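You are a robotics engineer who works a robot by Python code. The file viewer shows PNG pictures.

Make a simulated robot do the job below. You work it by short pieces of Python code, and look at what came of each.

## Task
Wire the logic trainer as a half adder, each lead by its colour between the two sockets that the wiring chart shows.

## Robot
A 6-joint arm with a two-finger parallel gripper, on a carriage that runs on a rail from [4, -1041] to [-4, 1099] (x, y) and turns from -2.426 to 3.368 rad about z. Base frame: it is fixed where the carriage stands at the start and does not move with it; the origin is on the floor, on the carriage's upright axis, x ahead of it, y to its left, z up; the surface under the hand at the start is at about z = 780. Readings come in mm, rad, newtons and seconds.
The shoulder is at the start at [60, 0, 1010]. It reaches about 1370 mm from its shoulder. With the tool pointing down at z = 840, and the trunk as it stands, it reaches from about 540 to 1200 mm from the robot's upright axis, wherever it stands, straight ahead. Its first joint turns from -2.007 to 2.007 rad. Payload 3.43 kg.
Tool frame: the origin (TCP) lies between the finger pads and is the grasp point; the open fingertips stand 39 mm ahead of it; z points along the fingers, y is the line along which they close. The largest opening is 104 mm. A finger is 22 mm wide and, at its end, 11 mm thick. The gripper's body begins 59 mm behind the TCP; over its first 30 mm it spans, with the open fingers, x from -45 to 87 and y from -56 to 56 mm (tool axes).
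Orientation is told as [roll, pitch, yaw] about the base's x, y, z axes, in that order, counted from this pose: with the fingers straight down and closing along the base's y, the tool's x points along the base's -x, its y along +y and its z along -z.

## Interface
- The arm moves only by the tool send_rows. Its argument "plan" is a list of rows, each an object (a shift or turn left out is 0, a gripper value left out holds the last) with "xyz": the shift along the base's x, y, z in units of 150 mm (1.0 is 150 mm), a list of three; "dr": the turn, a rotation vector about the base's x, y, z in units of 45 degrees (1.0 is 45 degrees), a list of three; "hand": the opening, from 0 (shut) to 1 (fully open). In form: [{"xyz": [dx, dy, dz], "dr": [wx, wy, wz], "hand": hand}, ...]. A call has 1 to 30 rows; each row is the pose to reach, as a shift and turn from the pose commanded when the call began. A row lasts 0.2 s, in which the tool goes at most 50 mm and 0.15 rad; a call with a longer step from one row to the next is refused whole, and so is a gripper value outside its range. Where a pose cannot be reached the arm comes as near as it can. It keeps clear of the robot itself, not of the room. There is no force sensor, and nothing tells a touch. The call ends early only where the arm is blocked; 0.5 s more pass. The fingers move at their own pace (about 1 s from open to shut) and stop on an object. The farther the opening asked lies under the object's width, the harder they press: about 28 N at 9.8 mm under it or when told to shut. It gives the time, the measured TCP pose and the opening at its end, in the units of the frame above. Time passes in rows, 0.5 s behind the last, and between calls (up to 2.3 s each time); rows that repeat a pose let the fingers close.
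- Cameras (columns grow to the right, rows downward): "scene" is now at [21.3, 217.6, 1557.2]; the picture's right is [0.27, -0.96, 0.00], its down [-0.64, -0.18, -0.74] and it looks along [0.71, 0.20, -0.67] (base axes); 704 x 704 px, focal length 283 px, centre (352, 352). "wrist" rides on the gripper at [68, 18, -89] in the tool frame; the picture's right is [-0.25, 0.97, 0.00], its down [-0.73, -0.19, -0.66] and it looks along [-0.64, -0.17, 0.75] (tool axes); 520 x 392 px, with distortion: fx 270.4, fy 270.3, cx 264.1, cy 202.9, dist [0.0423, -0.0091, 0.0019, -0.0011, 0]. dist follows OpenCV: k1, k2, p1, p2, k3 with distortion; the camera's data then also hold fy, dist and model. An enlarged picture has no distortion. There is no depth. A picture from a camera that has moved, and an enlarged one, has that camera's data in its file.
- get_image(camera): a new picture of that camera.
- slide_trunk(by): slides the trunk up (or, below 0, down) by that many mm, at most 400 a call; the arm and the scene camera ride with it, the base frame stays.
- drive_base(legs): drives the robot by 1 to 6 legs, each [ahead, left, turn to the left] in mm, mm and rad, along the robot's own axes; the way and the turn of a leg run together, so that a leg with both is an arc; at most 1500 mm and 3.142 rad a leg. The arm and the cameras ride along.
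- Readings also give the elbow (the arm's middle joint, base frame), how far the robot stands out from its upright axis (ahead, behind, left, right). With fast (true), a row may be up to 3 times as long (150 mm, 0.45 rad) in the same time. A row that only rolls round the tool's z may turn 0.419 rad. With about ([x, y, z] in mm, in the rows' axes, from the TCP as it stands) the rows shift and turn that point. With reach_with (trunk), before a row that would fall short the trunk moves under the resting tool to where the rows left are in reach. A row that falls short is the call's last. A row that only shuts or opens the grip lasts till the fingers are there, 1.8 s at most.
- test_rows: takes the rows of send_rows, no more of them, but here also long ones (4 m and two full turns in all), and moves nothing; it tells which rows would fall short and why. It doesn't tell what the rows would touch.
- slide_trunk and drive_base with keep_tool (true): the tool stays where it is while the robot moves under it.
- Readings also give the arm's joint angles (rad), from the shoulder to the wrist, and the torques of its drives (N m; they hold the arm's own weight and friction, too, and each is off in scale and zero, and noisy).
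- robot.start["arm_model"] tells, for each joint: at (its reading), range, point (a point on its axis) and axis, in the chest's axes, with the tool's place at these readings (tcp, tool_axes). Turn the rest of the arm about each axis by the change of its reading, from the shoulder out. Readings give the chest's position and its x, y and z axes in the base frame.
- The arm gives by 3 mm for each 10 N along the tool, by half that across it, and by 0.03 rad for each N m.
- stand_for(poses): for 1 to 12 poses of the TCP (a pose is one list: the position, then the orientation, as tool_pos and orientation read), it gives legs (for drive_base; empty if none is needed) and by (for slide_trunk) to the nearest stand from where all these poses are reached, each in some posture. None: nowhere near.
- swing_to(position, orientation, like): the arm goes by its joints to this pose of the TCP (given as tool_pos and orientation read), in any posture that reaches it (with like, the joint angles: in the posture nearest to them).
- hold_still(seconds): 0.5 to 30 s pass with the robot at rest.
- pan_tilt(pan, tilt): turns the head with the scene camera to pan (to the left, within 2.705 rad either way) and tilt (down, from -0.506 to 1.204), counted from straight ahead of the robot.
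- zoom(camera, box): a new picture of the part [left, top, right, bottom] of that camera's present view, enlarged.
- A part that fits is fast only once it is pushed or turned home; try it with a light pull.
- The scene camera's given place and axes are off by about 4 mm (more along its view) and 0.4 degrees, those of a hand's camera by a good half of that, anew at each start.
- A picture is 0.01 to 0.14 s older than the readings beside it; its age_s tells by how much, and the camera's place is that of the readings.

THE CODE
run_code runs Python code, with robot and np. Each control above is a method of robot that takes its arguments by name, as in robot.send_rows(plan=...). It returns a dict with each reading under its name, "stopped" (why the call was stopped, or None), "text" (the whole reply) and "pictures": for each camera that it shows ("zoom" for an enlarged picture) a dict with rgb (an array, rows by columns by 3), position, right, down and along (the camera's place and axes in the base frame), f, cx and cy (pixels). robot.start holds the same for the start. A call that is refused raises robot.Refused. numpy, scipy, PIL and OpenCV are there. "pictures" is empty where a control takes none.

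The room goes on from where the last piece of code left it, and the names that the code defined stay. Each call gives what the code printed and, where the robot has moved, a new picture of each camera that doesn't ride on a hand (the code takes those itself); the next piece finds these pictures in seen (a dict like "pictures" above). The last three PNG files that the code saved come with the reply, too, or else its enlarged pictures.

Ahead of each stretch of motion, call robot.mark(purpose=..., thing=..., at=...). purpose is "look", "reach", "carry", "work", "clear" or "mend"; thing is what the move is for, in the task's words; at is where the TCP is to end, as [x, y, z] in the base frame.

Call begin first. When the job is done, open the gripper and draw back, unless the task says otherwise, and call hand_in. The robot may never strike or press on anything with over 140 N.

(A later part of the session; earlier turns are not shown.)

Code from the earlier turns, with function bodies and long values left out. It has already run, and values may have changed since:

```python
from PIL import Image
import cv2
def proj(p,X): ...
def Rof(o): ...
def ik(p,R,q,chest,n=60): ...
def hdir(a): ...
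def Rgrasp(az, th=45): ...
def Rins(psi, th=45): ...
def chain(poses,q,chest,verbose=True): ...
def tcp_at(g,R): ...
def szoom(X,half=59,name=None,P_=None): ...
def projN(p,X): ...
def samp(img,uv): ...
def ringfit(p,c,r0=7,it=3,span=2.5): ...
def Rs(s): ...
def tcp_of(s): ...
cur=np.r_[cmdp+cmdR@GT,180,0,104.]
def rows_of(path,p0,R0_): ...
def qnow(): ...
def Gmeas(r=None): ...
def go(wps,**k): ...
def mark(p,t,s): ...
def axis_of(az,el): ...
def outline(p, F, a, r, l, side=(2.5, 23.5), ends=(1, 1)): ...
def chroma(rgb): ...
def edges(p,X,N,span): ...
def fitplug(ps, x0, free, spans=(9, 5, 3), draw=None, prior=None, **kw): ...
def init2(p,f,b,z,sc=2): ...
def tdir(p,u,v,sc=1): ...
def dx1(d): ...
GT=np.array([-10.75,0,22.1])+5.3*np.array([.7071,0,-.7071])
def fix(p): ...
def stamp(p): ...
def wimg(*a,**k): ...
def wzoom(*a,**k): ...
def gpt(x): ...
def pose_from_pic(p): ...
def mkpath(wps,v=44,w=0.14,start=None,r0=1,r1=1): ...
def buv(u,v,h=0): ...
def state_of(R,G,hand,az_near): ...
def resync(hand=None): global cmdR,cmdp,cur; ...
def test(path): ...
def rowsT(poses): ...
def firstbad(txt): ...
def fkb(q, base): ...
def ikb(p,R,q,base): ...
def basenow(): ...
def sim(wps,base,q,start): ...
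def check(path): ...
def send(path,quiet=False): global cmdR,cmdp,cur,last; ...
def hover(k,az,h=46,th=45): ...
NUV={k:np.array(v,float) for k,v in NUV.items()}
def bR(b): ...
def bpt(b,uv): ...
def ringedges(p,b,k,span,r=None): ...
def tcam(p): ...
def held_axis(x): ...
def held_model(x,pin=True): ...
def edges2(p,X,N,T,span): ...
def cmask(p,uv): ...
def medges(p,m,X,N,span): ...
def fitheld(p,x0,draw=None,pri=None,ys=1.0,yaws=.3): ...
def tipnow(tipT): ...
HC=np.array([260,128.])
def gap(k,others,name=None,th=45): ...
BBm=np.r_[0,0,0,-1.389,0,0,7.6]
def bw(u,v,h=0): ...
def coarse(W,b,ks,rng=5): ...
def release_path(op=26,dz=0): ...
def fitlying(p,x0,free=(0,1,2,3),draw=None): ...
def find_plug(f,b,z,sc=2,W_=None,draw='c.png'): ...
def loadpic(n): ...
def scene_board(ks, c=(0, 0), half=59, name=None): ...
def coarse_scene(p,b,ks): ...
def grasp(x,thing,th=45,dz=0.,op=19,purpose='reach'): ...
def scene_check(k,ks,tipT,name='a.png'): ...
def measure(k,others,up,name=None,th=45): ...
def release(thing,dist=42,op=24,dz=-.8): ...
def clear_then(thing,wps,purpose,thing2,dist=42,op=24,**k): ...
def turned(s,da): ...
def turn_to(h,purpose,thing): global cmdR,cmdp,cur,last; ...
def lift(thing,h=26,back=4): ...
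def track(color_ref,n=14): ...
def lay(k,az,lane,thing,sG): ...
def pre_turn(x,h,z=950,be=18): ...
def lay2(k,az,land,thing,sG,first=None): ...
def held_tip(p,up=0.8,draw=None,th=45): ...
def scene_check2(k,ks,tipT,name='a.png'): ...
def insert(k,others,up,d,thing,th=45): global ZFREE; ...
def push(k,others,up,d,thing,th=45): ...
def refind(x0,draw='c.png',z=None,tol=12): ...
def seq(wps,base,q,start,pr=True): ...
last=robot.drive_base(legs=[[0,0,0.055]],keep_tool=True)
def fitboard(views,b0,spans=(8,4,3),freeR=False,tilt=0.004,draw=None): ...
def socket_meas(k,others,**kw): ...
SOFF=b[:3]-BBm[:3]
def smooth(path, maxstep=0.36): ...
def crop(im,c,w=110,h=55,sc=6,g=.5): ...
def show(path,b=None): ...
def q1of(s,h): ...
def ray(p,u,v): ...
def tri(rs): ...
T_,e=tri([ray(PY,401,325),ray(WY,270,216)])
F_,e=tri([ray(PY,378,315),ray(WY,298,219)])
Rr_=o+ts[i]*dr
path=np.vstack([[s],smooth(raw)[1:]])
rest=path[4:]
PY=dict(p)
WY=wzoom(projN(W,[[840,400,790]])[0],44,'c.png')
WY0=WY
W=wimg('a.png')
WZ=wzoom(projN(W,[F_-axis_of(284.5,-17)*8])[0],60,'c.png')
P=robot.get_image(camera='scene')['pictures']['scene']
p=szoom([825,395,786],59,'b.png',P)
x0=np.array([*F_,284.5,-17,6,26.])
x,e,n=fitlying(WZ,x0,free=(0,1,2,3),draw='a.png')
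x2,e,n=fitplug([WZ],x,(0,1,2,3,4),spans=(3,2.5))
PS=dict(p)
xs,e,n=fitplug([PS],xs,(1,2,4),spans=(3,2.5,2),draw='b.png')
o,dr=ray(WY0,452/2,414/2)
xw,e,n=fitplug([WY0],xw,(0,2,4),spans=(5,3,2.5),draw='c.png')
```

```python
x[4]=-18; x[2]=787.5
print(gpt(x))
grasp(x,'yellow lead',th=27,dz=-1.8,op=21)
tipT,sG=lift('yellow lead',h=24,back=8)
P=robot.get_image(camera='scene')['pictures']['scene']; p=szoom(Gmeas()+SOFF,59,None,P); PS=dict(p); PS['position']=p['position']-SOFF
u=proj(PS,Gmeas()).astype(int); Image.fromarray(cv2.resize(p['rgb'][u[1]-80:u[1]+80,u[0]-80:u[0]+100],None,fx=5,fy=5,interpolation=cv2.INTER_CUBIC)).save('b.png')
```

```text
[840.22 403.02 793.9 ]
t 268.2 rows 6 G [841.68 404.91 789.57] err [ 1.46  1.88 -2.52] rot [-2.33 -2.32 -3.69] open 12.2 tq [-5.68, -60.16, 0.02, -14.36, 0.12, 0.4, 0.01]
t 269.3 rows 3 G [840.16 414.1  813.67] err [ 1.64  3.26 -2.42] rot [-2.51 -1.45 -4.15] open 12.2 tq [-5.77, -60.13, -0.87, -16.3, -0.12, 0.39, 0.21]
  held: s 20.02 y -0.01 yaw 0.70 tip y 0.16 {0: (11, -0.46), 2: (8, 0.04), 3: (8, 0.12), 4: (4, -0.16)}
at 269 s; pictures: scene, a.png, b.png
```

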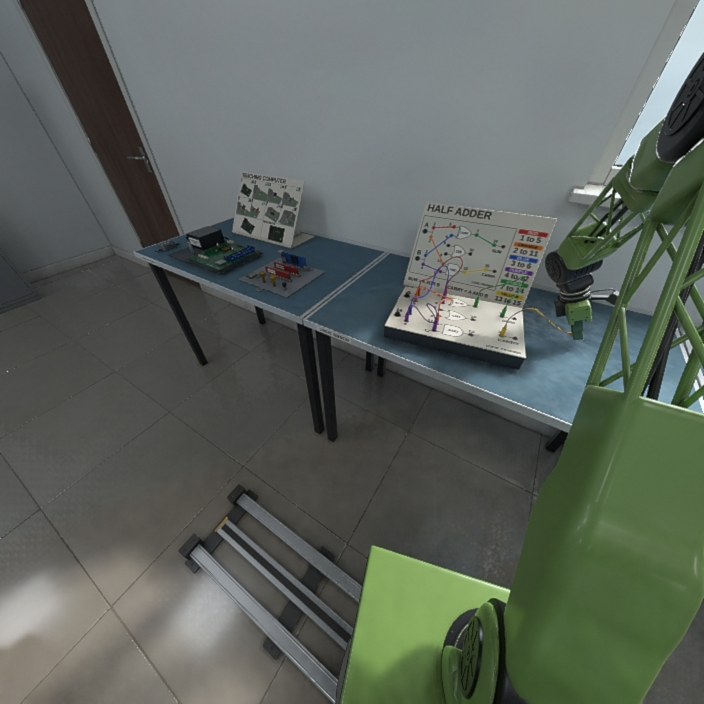

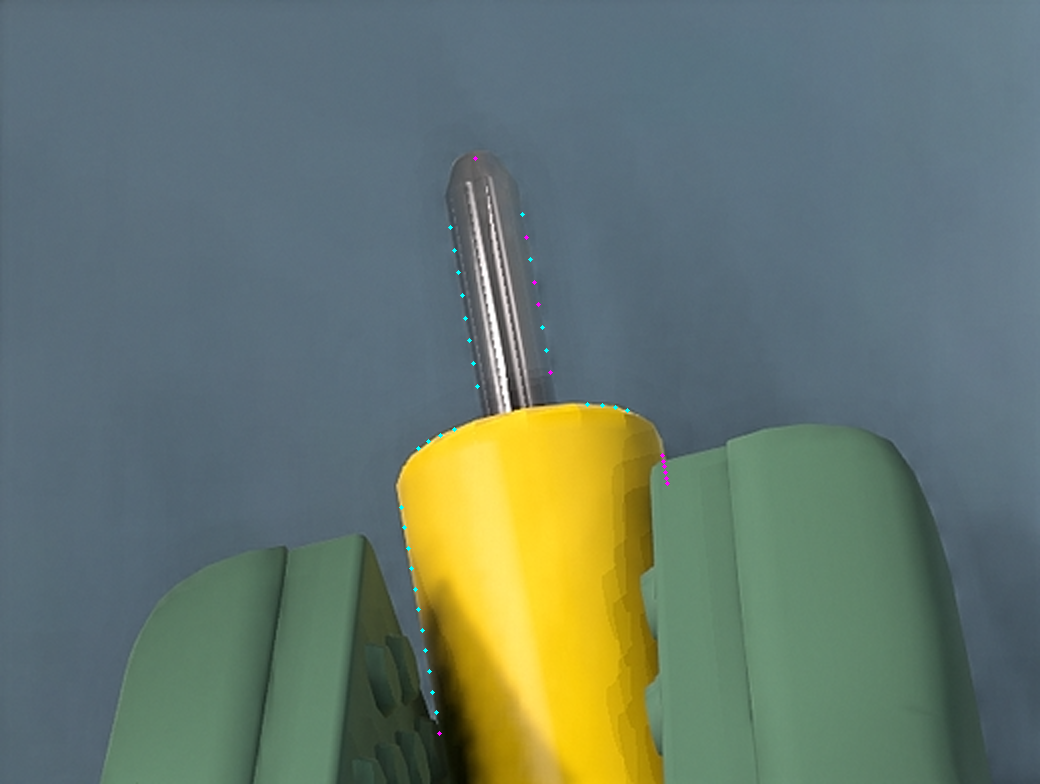

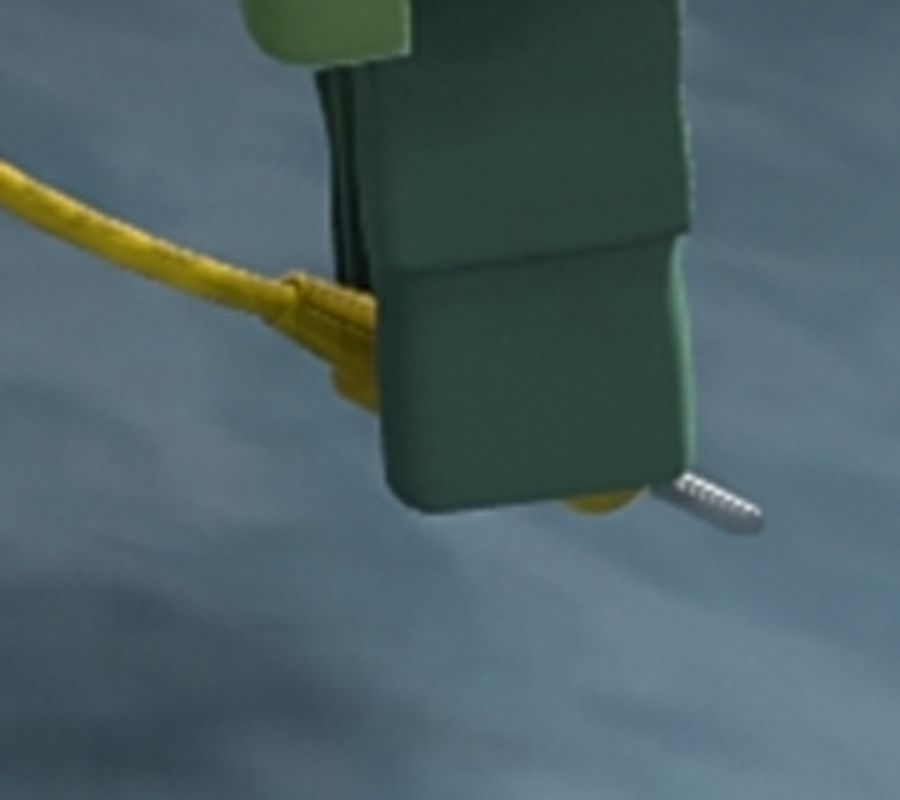

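```python
R=Rof(last['orientation']); tp=np.array(last['tool_pos'])
def pix(a,b): return (u[0]-80+(a+.5)/5-.5, u[1]-80+(b+.5)/5-.5)
def on_y(px,y):
    o,d=ray(PS,*px); o=R.T@(o-tp); d=R.T@d; return o+d*(y-o[1])/d[1]
print('view dir in tool',R.T@ray(PS,*pix(500,400))[1])
A_=on_y(pix(284,301),0); B_=on_y(pix(764,524),0); B2=on_y(pix(690,490),0)
v=B_-A_; print(A_,B_,np.linalg.norm(v),'th',np.degrees(np.arctan2(v[2],v[0])))
for y in (6,17,-6,-17): print(y,on_y(pix(430,514),y),on_y(pix(660,484),y),on_y(pix(380,400),y),on_y(pix(692,380),y))
print(GT,tipT)
```

```text
view dir in tool [ 0.1  -0.79  0.61]
[-15.7    0.     3.87] [19.77  0.   38.15] 49.331847928060526 th 44.01786252857554
6 [-6.37  6.   27.3 ] [11.2   6.   27.04] [-9.6   6.   12.71] [13.97  6.   15.06]
17 [-7.72 17.   18.66] [ 9.61 17.   18.41] [-10.91  17.     4.27] [12.33 17.    6.58]
-6 [-4.88 -6.   36.72] [12.94 -6.   36.47] [-8.16 -6.   21.92] [15.75 -6.   24.3 ]
-17 [ -3.53 -17.    45.36] [ 14.54 -17.    45.1 ] [ -6.85 -17.    30.37] [ 17.38 -17.    32.78]
[-7.    0.   18.35] [17.62  0.16 41.84]
at 269 s; pictures: none, as the robot has not moved
```

```python
up=2.0; TH=44
tT,sG=held_tip(wzoom(HC,50),up,th=TH)
t=[*bw(232,-105,98),222,2,0]
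path=smooth(mkpath([[*bw(300,15,45),265,20,0],t],r0=1,r1=1,v=40)); c=check(path); print(c); assert max(np.abs(c['q1']))<.195
mark('carry','yellow lead',t); send(path)
turn_to(0.39,'carry','yellow lead')
hov=[*bw(50,-80,sG+14+5.5),175,-46,0]
wps=[[*bw(105,-115,103),188,-17,0],[*bw(56,-88,72),176,-41,0],hov]
path=smooth(mkpath(wps,r0=1,r1=2,v=36)); print(check(path)); show(path)
P=robot.get_image(camera='scene')['pictures']['scene']; p=szoom(bw(110,-50,50),70,'a.png',P)
W=wimg('b.png')
```

```text
held: s 19.57 y 0.23 yaw 0.60 tip y 0.38 {0: (12, -0.19), 2: (8, -0.13), 3: (8, 0.09), 4: (6, -0.01)}
{'n': 10, 'margin': array([1.77, 0.62, 0.56, 2.25, 1.01, 1.83]), 'q1': (np.float64(0.17), np.float64(0.19)), 'q6': np.float64(0.85), 'step': array([0.  , 0.04, 0.06, 0.1 , 0.07, 0.09])}
t 271.7 rows 10 G [674.17 483.05 927.45] err [ 0.5   0.78 -0.85] rot [ 6.25 -0.99 -5.17] open 12.2 tq [-6.08, -42.55, 0.02, -15.48, 0.66, 0.13, 0.08]
t 272.8 base [ -1.8  400.2    0.39 791.7 ] G [662.5  547.1  928.3  227.53   2.     0.  ] err [ 1.45  0.83 -1.39] rot [ 1.96  2.27 -0.71] open 12.2
{'n': 15, 'margin': array([1.77, 0.52, 0.2 , 0.76, 1.15, 0.38]), 'q1': (np.float64(-0.14), np.float64(0.18)), 'q6': np.float64(0.27), 'step': array([0.04, 0.04, 0.04, 0.3 , 0.1 , 0.34])}
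[659. 550. 929. 224.   1.   0.] [ 0.18  0.3   2.01 -0.02  0.85 -0.55] G [ 163. -107.   99.] cam [ 188. -177.  208.]
[653. 556. 931. 217.  -0.   0.] [ 0.17  0.28  2.03  0.    0.83 -0.44] G [ 155. -112.  100.] cam [ 173. -187.  208.]
[648. 564. 932. 211.  -2.   0.] [ 0.16  0.27  2.05  0.02  0.78 -0.32] G [ 147. -115.  102.] cam [ 157. -196.  206.]
[645. 573. 933. 204.  -5.   0.] [ 0.15  0.25  2.08  0.02  0.72 -0.2 ] G [ 137. -117.  102.] cam [ 140. -203.  202.]
[642. 583. 933. 198.  -9.   0.] [ 0.13  0.24  2.11  0.01  0.64 -0.06] G [ 127. -117.  103.] cam [ 121. -210.  197.]
[641. 595. 933. 192. -13.   0.] [ 0.1   0.22  2.14 -0.04  0.55  0.11] G [ 115. -117.  103.] cam [ 100. -215.  191.]
[641. 608. 933. 187. -18.   0.] [ 0.06  0.21  2.18 -0.15  0.45  0.33] G [ 102. -114.  103.] cam [  78. -217.  181.]
[643. 622. 930. 183. -24.   0.] [ 0.01  0.21  2.21 -0.38  0.35  0.65] G [  89. -110.  100.] cam [  58. -218.  168.]
[646. 631. 926. 181. -28.   0.] [-0.02  0.22  2.24 -0.66  0.29  0.99] G [  80. -105.   95.] cam [  44. -217.  155.]
[649. 639. 922. 180. -31.   0.] [-0.04  0.23  2.26 -0.96  0.27  1.33] G [  74. -101.   91.] cam [  34. -215.  145.]
[652. 645. 917. 178. -34.   0.] [-0.07  0.24  2.28 -1.26  0.28  1.66] G [ 68. -97.  86.] cam [  24. -213.  133.]
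[655. 652. 911. 177. -38.   0.] [-0.09  0.25  2.3  -1.57  0.32  2.  ] G [ 62. -93.  80.] cam [  15. -210.  119.]
[660. 660. 898. 176. -42.   0.] [-0.12  0.29  2.33 -1.86  0.39  2.33] G [ 55. -87.  68.] cam [   5. -205.   98.]
[664. 664. 879. 175. -45.   0.] [-0.14  0.32  2.36 -2.04  0.47  2.54] G [ 51. -82.  49.] cam [  -0. -202.   72.]
[665. 666. 869. 175. -46.   0.] [-0.14  0.34  2.37 -2.1   0.5   2.62] G [ 50. -80.  39.] cam [  -2. -200.   60.]
at 273 s; pictures: scene, a.png, b.png
```

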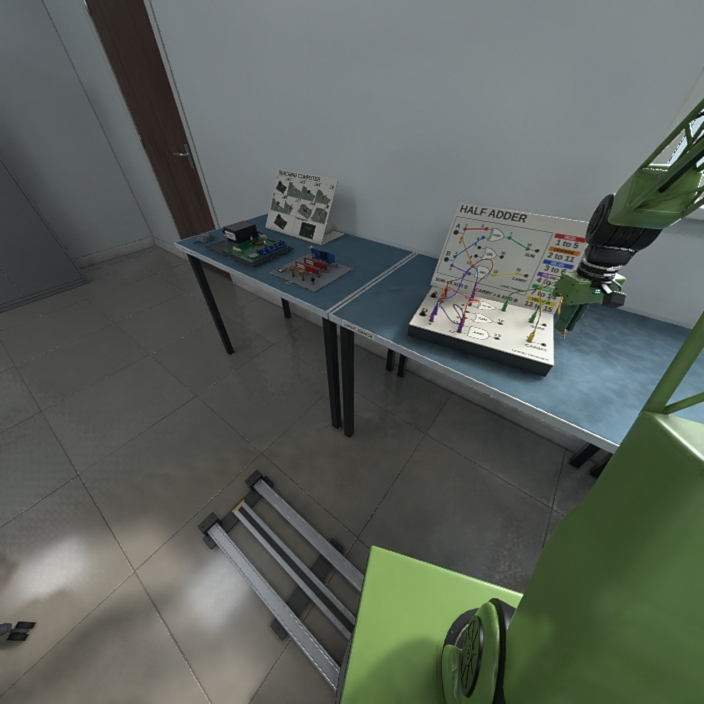

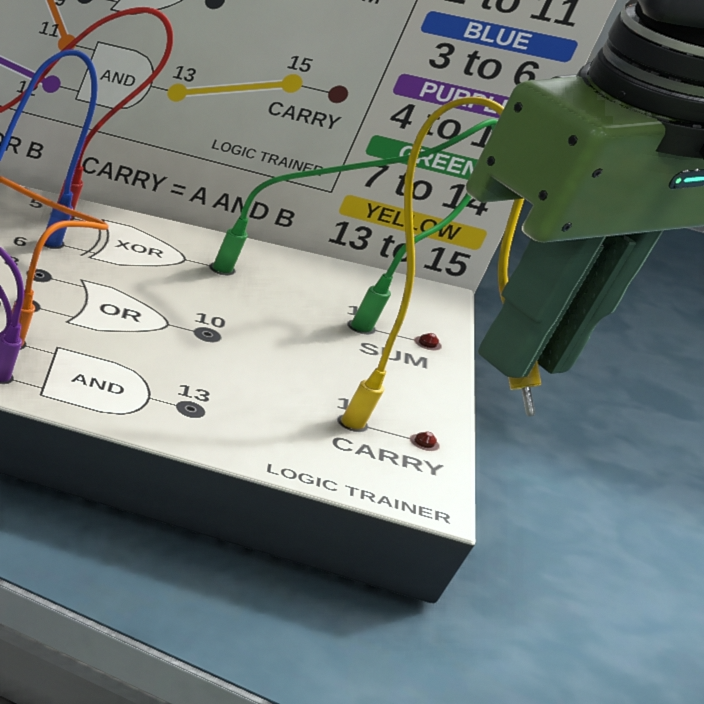

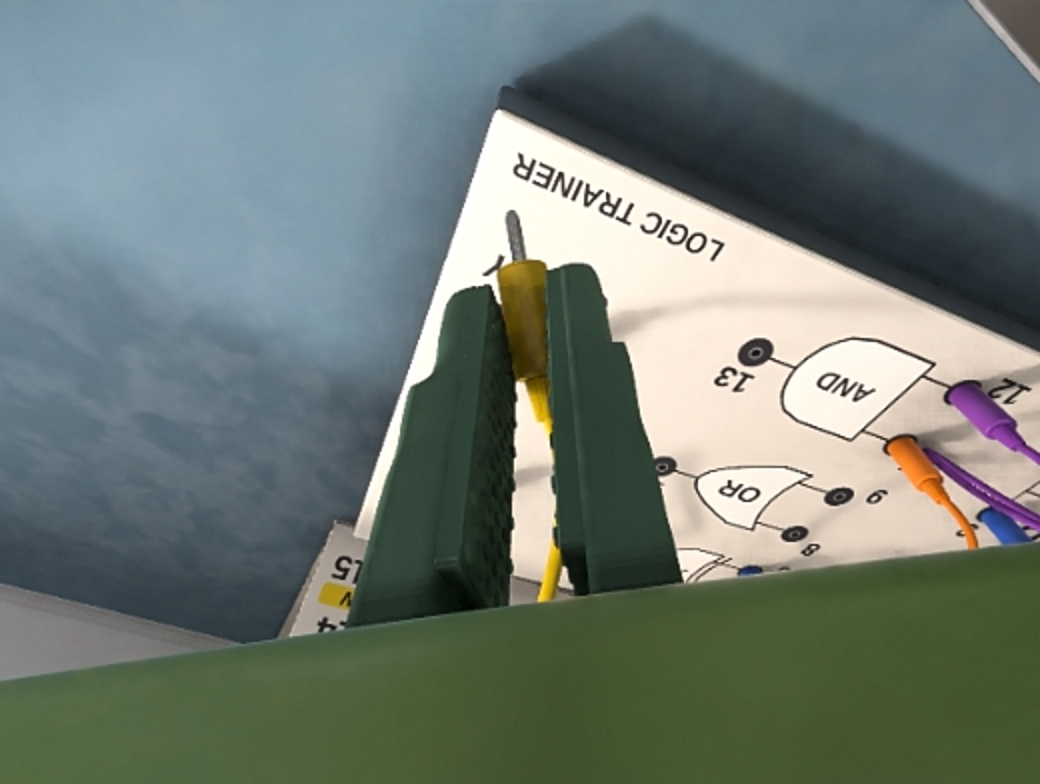

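```python
mark('carry','yellow lead',hov); send(path)
W=wimg('b.png')
d,sG=measure(13,[10],up,'c.png',TH)
tT,sG=held_tip(wzoom(HC,50),up,th=TH)
scene_check2(13,[13,10],tT,'a.png')
```

```text
t 276.4 rows 15 G [667.01 669.3  866.51] err [ 1.66  3.52 -2.86] rot [ 3.36 -1.45  2.87] open 12.2 tq [-6.02, -42.04, 0.41, -11.82, 0.49, 1.03, -0.24]
socket 13 [662.62 662.71 832.07] dev [-1.07  0.44 -1.08] tilt [1.29 1.72] r 7.60 {13: (43, 0.26), 10: (27, 0.12)}
  held: s 19.54 y 0.09 yaw -0.02 tip y 0.08 {0: (12, -0.04), 2: (8, -0.04), 3: (8, 0.09), 4: (8, 0.04)}
  lateral [-0.8  -3.44] depth in -3.75
  held: s 19.54 y 0.09 yaw -0.02 tip y 0.08 {0: (12, -0.04), 2: (8, -0.04), 3: (8, 0.08), 4: (8, 0.04)}
at 276 s; pictures: scene, b.png, c.png, a.png
```

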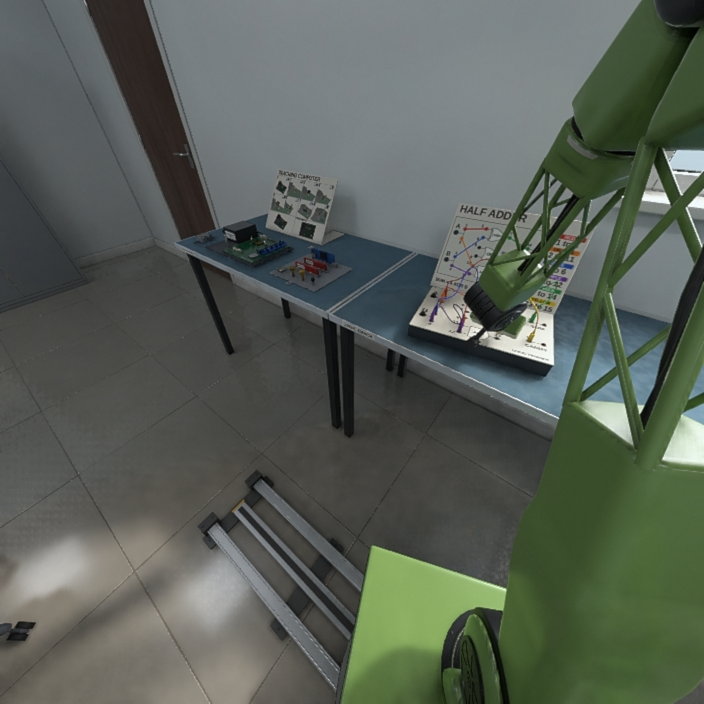

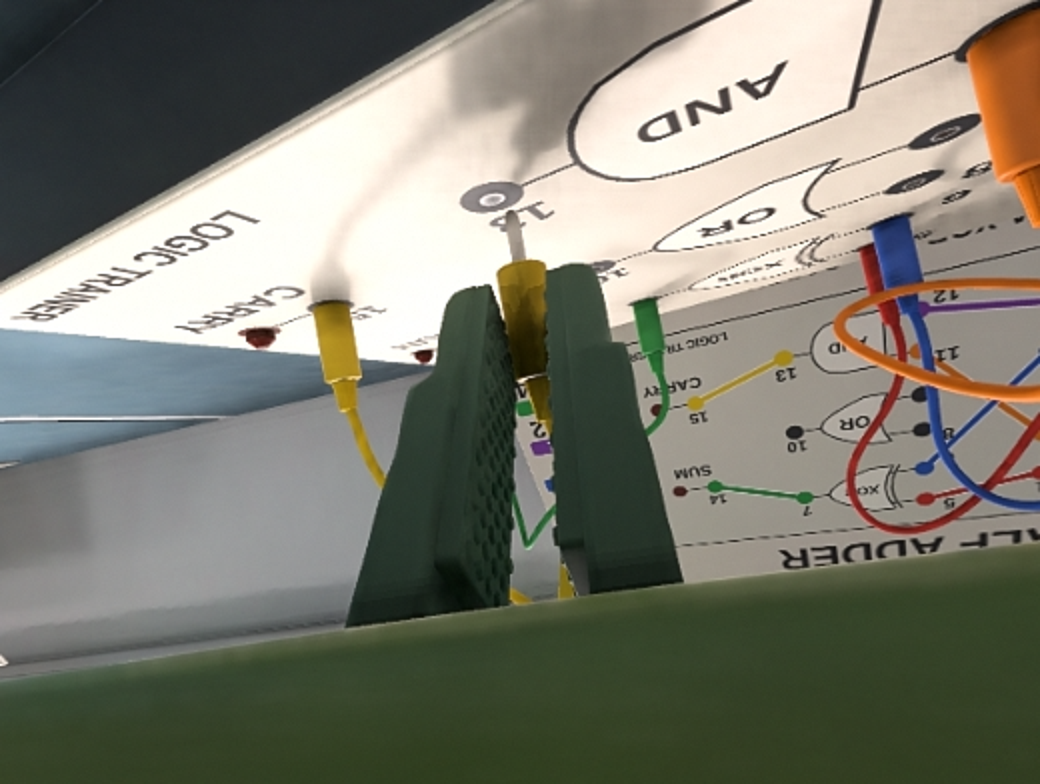

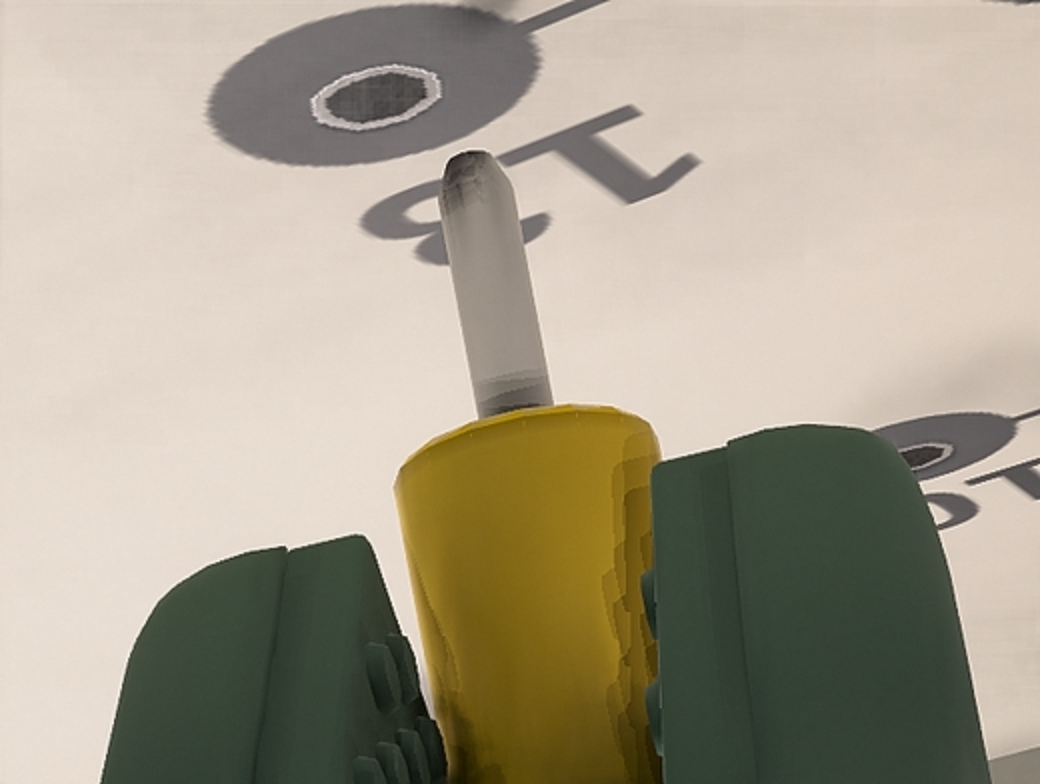

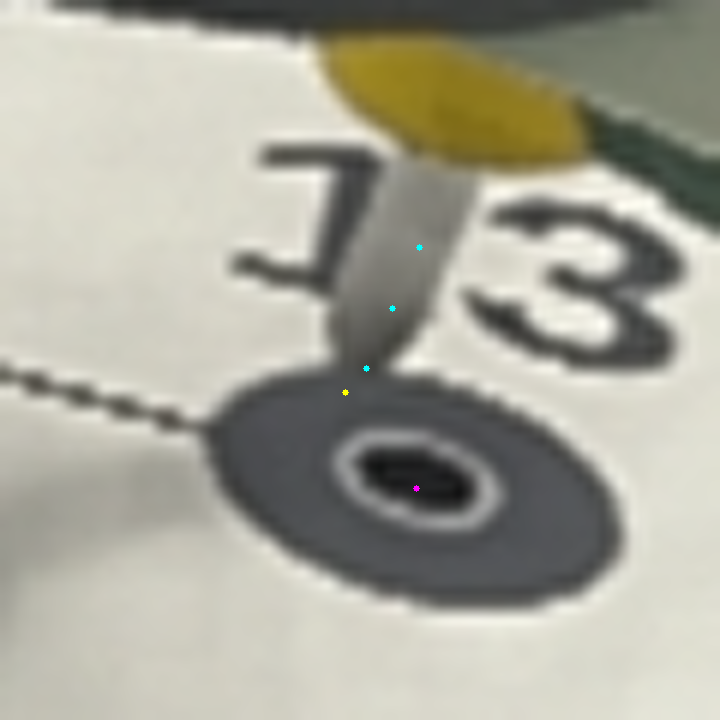

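```python
t=cur.copy(); t[:2]+=d[:2]; t[2]+=d[2]+2.4
mark('carry','yellow lead',t); send([t])
d,sG=measure(13,[10],up,'c.png',TH)
assert np.linalg.norm(d[:2])<2.2 and -4.5<d[2]<-0.5
insert(13,[10],up,d,'yellow lead',TH)
p3=robot.zoom(camera='wrist',box=[219,100,307,166])['pictures']['zoom']
Image.fromarray(crop(p3['rgb'],(245,185),125,60,5)).save('c.png')
```

```text
t 277.0 rows 1 G [665.21 664.97 867.31] err [ 0.66  2.62 -0.7 ] rot [ 2.67 -1.39  1.15] open 12.2 tq [-4.31, -40.7, -0.15, -12.2, 0.24, 0.83, -0.03]
socket 13 [662.61 663.46 831.67] dev [-2.08  0.3   0.67] tilt [-0.39  0.32] r 7.60 {13: (41, 0.29), 10: (34, 0.11)}
  held: s 19.53 y 0.09 yaw 0.07 tip y 0.10 {0: (12, 0.01), 2: (8, -0.09), 3: (8, -0.0), 4: (8, 0.05)}
  lateral [-0.01  0.76] depth in -2.81
t 278.0 rows 3 G [665.12 666.75 859.85] err [ 0.58  3.65 -1.66] rot [ 3.86 -3.51 -0.41] open 12.2 tq [-5.41, -40.16, -0.36, -9.22, 0.63, 0.77, -0.02]
socket 13 [662.26 663.66 831.49] dev [-2.51  1.53 -0.47] tilt [0.79 0.89] r 7.60 {13: (36, 0.23), 10: (30, 0.08)}
  held: s 19.54 y 0.10 yaw 0.07 tip y 0.12 {0: (12, -0.05), 2: (8, -0.07), 3: (8, 0.05), 4: (8, 0.0)}
  lateral [-0.42  0.14] depth in 3.53
t 279.0 rows 4 G [666.27 665.46 849.55] err [1.72 2.36 1.67] rot [ 4.   -9.54  0.32] open 12.2 tq [-4.19, -35.94, 1.49, -6.84, 0.89, -0.86, -0.07]
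socket 13 [661.82 663.72 828.54] dev [-1.81  0.3  -0.09] tilt [2.2  2.11] r 7.60 {13: (16, 0.12), 10: (28, 0.05)}
  held: s 19.54 y 0.14 yaw 0.35 tip y 0.23 {0: (12, -0.04), 2: (8, 0.01)}
  lateral [-1.07  0.09] depth in 14.22
overtravel 3.1
t 279.5 rows 1 G [666.52 665.48 849.63] err [ 1.97  2.38 -2.68] rot [ 3.27 -2.45  1.87] open 12.2 tq [-3.3, -42.27, -0.75, -8.02, 0.37, 1.15, 0.14]
socket 13 [661.61 663.7  832.99] dev [-1.77  0.3   0.  ] tilt [ 0.75 -0.58] r 7.60 {13: (16, 0.11), 10: (28, 0.05)}
  held: s 19.57 y 0.16 yaw 0.52 tip y 0.29 {0: (12, -0.03), 2: (8, -0.0)}
  lateral [-1.06  0.03] depth in 14.25
at 280 s; pictures: scene, a.png, b.png, c.png
```

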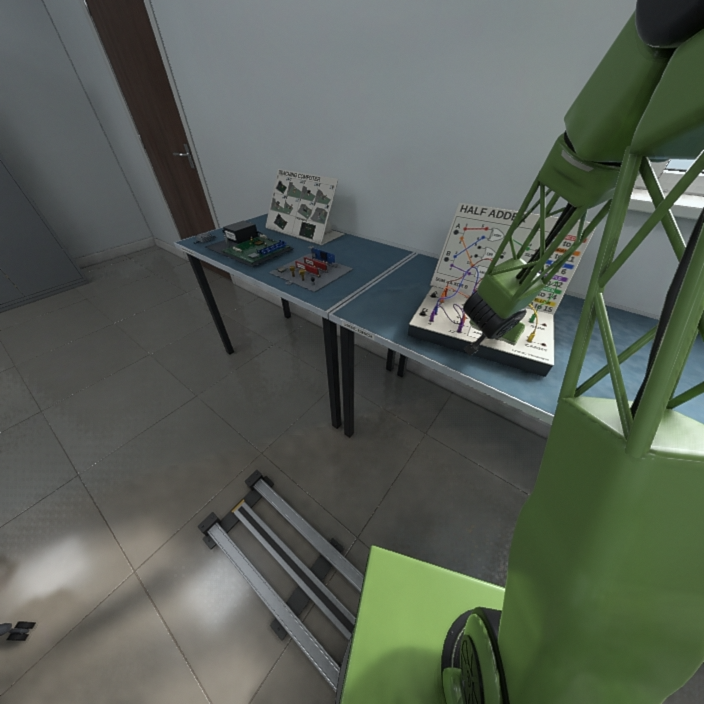

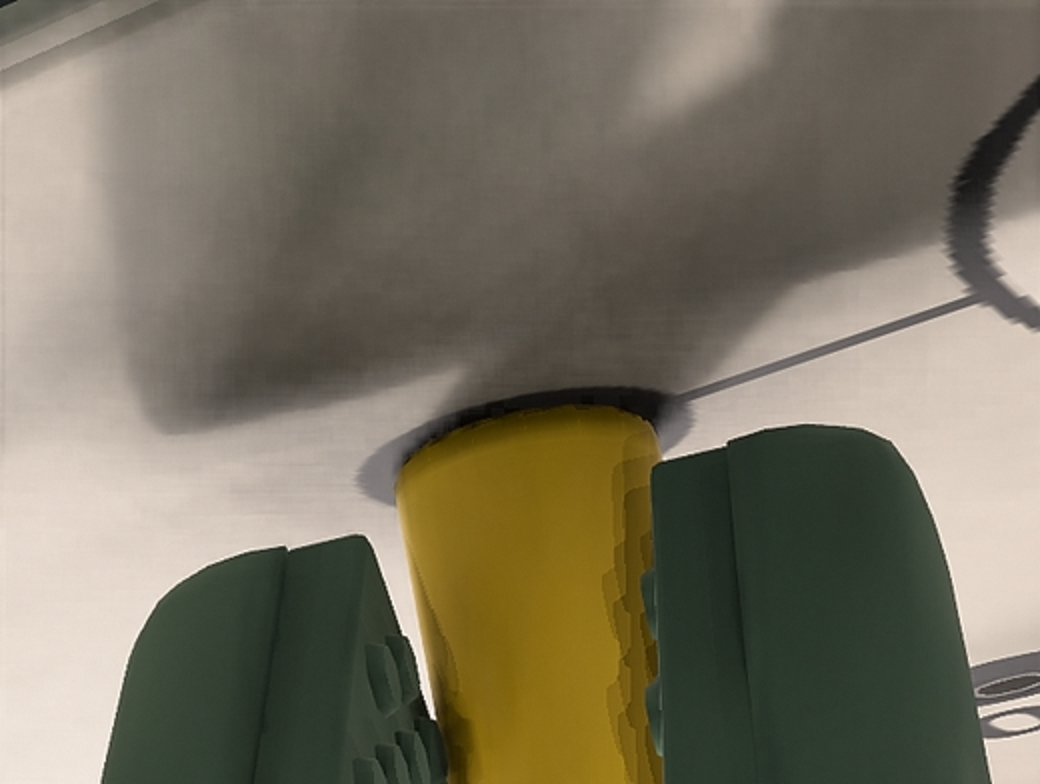

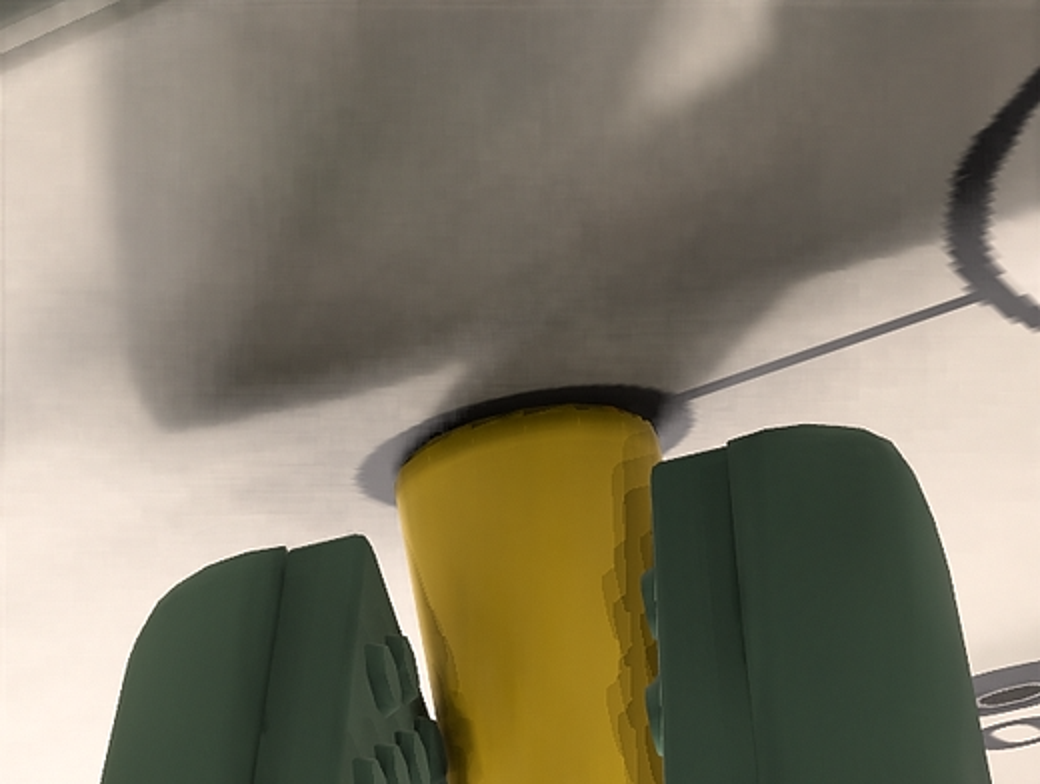

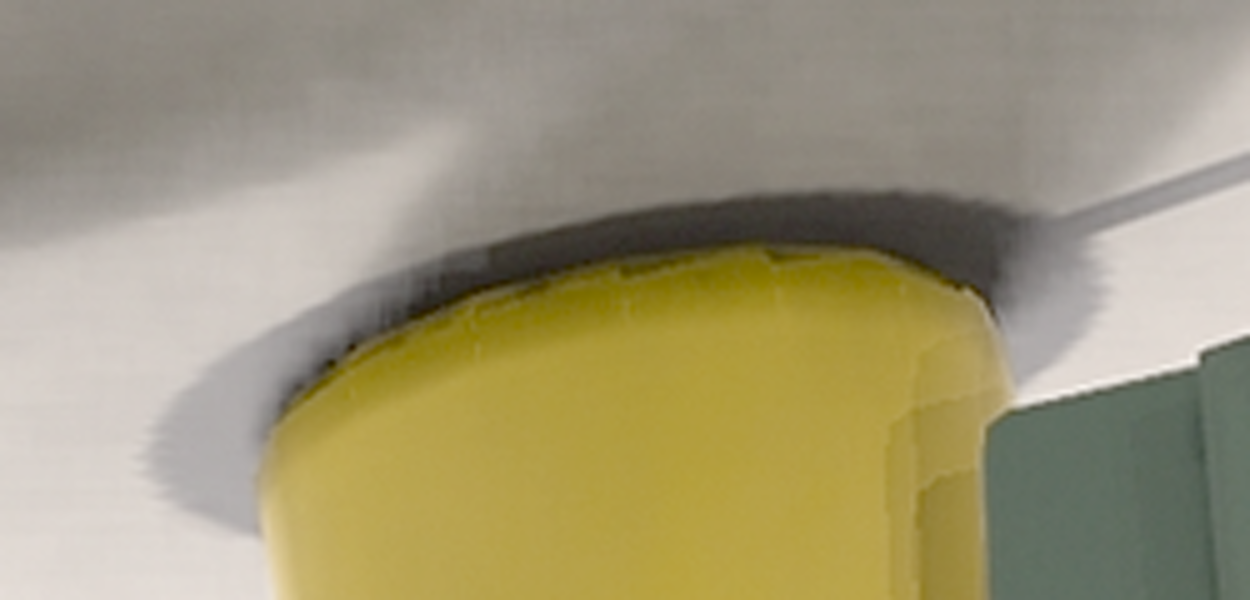

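```python
s,back=release('yellow lead',42,24)
fin=[*bw(150,-190,160),160,-30,70]
wps=[back,[*bw(70,-160,105),168,-38,40],fin]
raw=np.vstack([[s],mkpath(wps,start=s,r0=2,r1=2)])
path=np.vstack([[s],smooth(raw)[1:]]); path[:4,5]=24
c=check(path); print(c); show(path); assert max(np.abs(c['q1']))<.195
mark('clear','yellow lead',path[-1]); send(path)
P=robot.get_image(camera='scene')['pictures']['scene']; p=szoom(bw(0,10,50),75,'a.png',P)
W=wimg('b.png')
p=szoom(bw(20,200,150),80,'c.png',P)
```

```text
{'n': 10, 'margin': array([1.77, 0.36, 0.16, 0.69, 1.48, 0.3 ]), 'q1': (np.float64(-0.18), np.float64(0.0)), 'q6': np.float64(0.45), 'step': array([0.05, 0.06, 0.03, 0.32, 0.04, 0.3 ])}
[665. 663. 852. 175. -46.  24.] [-0.14  0.37  2.39 -2.18  0.53  2.7 ] G [ 52. -81.  21.] cam [   1. -201.   42.]
[658. 664. 858. 175. -46.  24.] [-0.15  0.36  2.39 -2.15  0.53  2.68] G [ 50. -88.  27.] cam [  -2. -208.   48.]
[643. 666. 872. 175. -46.  24.] [-0.16  0.32  2.4  -2.1   0.52  2.64] G [  46. -102.   41.] cam [  -6. -222.   62.]
[622. 662. 894. 174. -45.  24.] [-0.18  0.27  2.41 -1.95  0.49  2.51] G [  46. -123.   63.] cam [  -8. -242.   86.]
[602. 649. 917. 171. -41.  32.] [-0.18  0.21  2.39 -1.66  0.46  2.26] G [  55. -145.   86.] cam [  -4. -260.  117.]
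[589. 629. 938. 168. -38.  41.] [-0.16  0.16  2.37 -1.34  0.45  1.96] G [  72. -162.  108.] cam [   8. -270.  147.]
[581. 603. 960. 165. -34.  51.] [-0.11  0.11  2.34 -1.07  0.47  1.7 ] G [  96. -174.  129.] cam [  27. -276.  175.]
[577. 576. 976. 162. -32.  60.] [-0.06  0.07  2.32 -0.89  0.49  1.51] G [ 122. -183.  146.] cam [  49. -281.  197.]
[575. 558. 986. 161. -31.  67.] [-0.02  0.06  2.31 -0.8   0.5   1.41] G [ 140. -188.  156.] cam [  65. -283.  210.]
[575. 548. 990. 160. -30.  70.] [ 0.    0.05  2.3  -0.76  0.51  1.35] G [ 150. -190.  160.] cam [  74. -283.  215.]
t 282.3 rows 10 G [577.41 550.41 987.68] err [ 2.17  2.87 -2.62] rot [ 5.43 -0.29 -2.94] open 69.6 tq [-5.38, -23.79, -0.01, -15.57, 0.06, -0.14, -0.12]
at 282 s; pictures: scene, a.png, b.png, c.png
```

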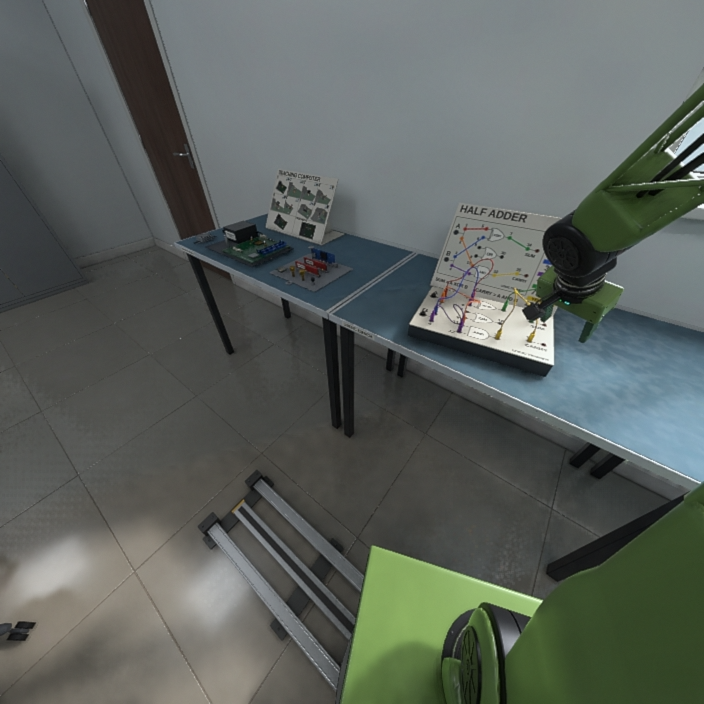

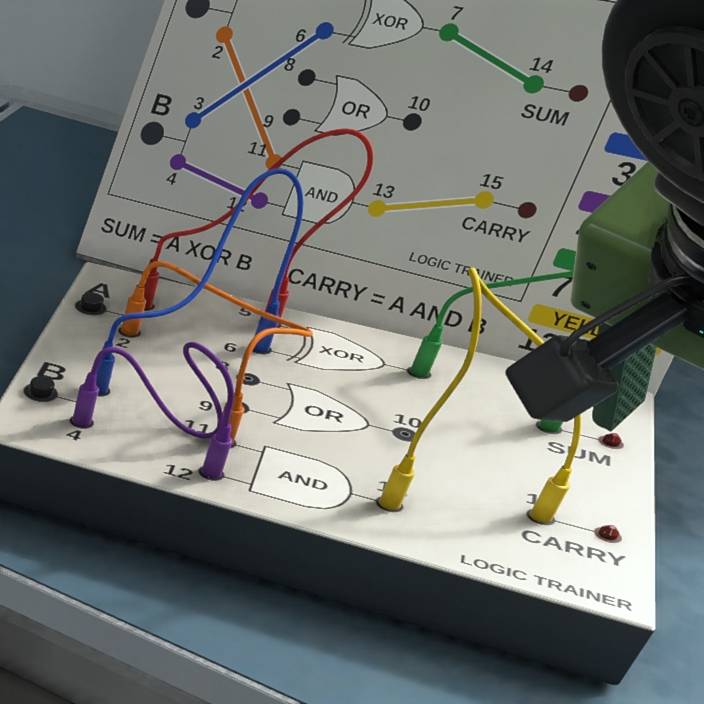

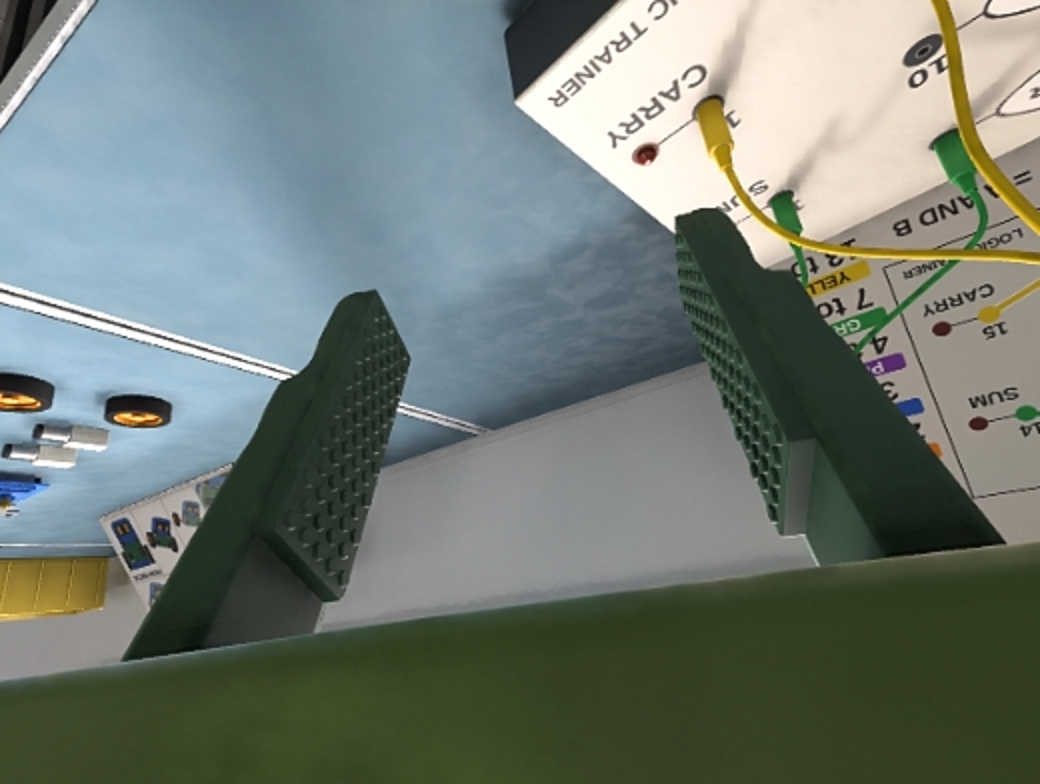

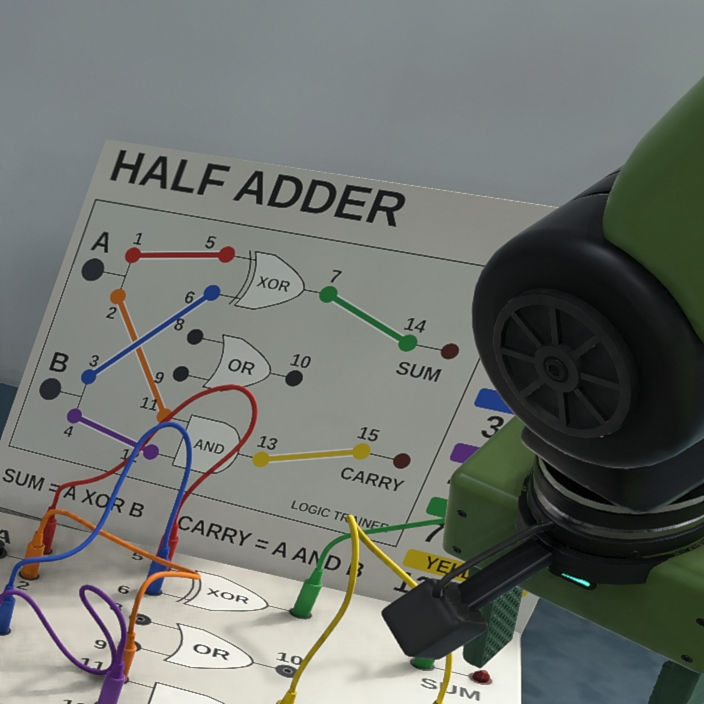

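```python
from PIL import ImageDraw
tiles=[]
P=robot.get_image(camera='scene')['pictures']['scene']
for k in (1,5,2,11,3,6,4,12,7,14,13,15):
    X=bw(*NUV[k],6)+SOFF; p=szoom(X,59,None,P); c=np.round(proj(p,X)).astype(int); h=36
    im=Image.fromarray(cv2.resize((255*(p['rgb'][c[1]-h:c[1]+h,c[0]-h:c[0]+h]/255.)**.8).astype(np.uint8),None,fx=4.5,fy=4.5,interpolation=cv2.INTER_CUBIC)); ImageDraw.Draw(im).text((6,6),str(k),fill=(255,0,255)); tiles.append(np.array(im))
Image.fromarray(np.vstack([np.hstack(tiles[i*4:i*4+4]) for i in range(3)])).save('a.png')
W=wimg(); ws=[]
for k in (7,14,15):
    z=wzoom(projN(W,[bw(*NUV[k],6)])[0],44); ws.append(z['rgb'])
Image.fromarray(np.hstack(ws)).save('b.png')
pz=szoom(bw(0,10,50),75,None,P); pz=dict(pz); pz['position']=pz['position']-SOFF
# yellow cable: nearest crossings of scene rays with wrist rays
wr=[(730,175),(760,218),(800,242),(850,253),(920,257),(1030,259),(1030,222),(985,165),(960,90),(940,10)]
for sp in [(577,430),(540,343),(505,312),(475,272),(472,355),(420,435)]:
    best=min((tri([ray(pz,*sp),ray(W,(a[0]+(b[0]-a[0])*t)/2,(a[1]+(b[1]-a[1])*t)/2)]) for a,b in zip(wr[:-1],wr[1:]) for t in np.linspace(0,1,12)),key=lambda r:r[1][0])
    print(sp,((best[0]-BBm[:3])@bR(BBm)).round(0),best[1],'to TCP',np.linalg.norm(best[0]-last['tool_pos']).round(0))
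```

```text
(577, 430) [133. -13.  39.] [0.02, 0.02] to TCP 229.0
(540, 343) [  68. -195.  181.] [0.02, 0.02] to TCP 73.0
(505, 312) [ 131.  477. -145.] [0.03, 0.03] to TCP 747.0
(475, 272) [ 49. -11. 118.] [0.83, 0.83] to TCP 216.0
(472, 355) [ 56. -93. 113.] [0.22, 0.22] to TCP 147.0
(420, 435) [ 49. -90.  57.] [0.56, 0.56] to TCP 182.0
at 282 s; pictures: a.png, b.png
```

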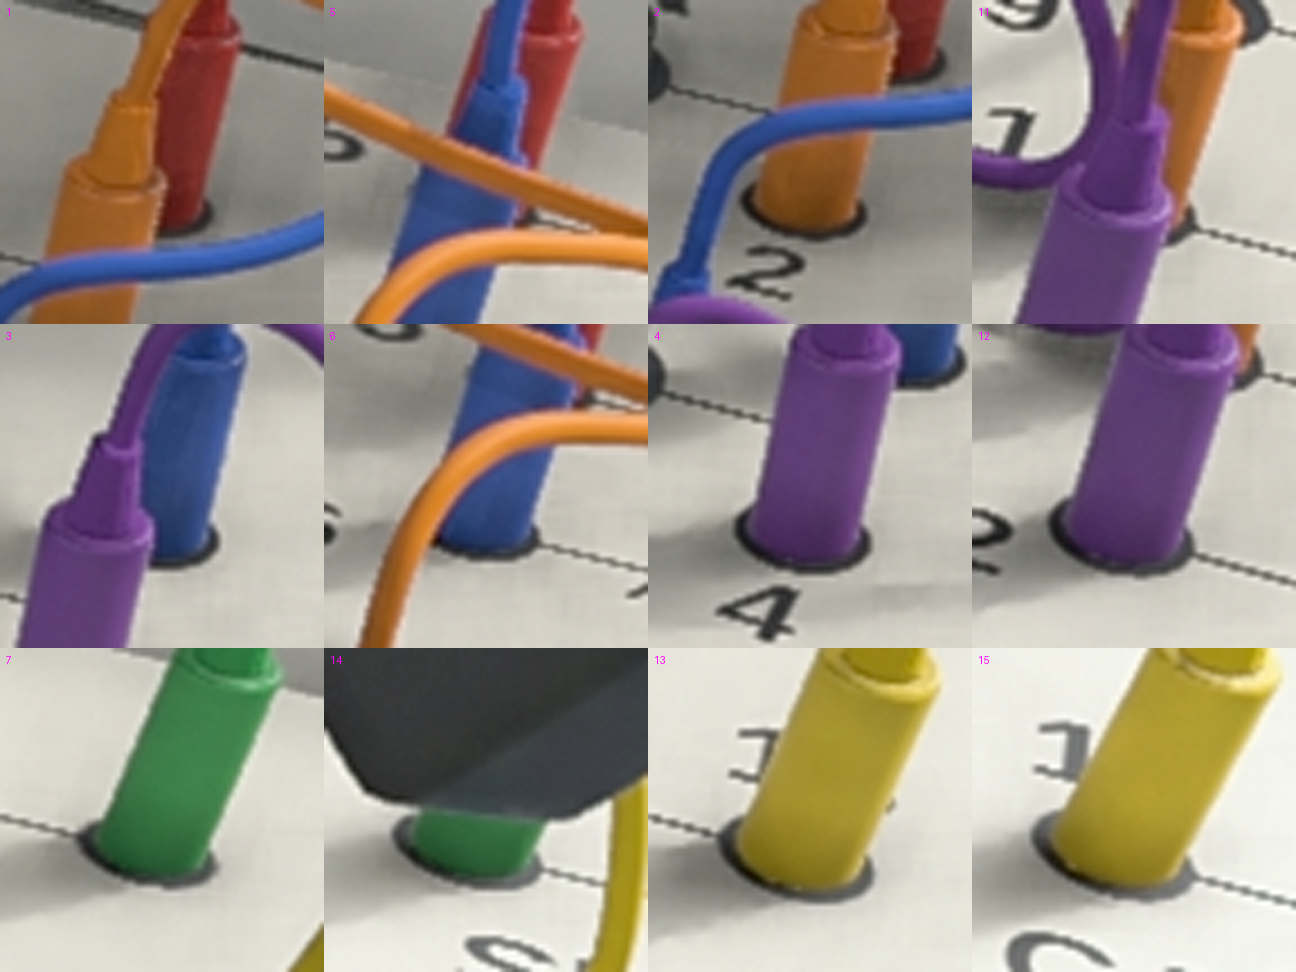

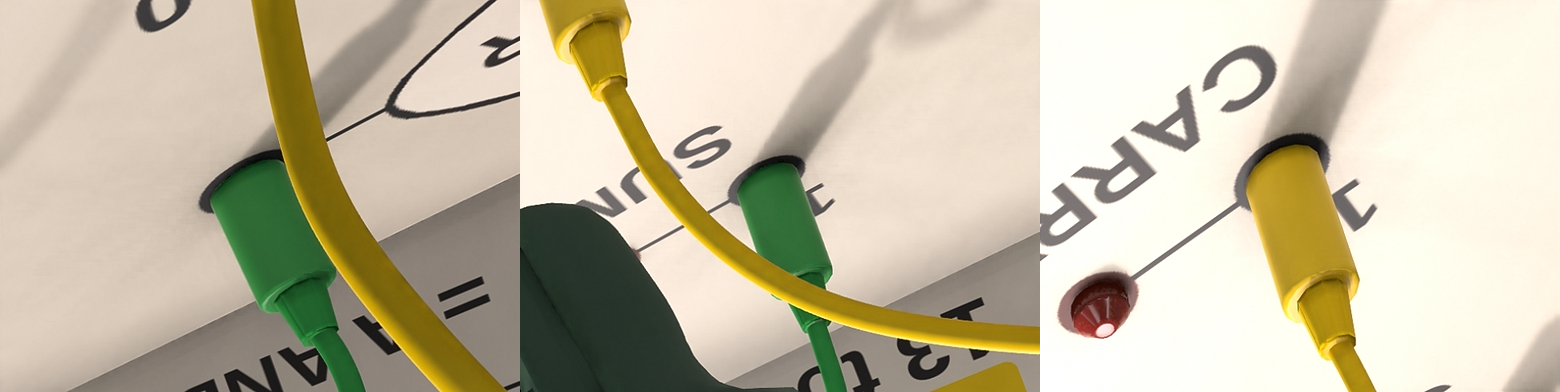

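Request:
hand_in()

```text
Handed in.
```

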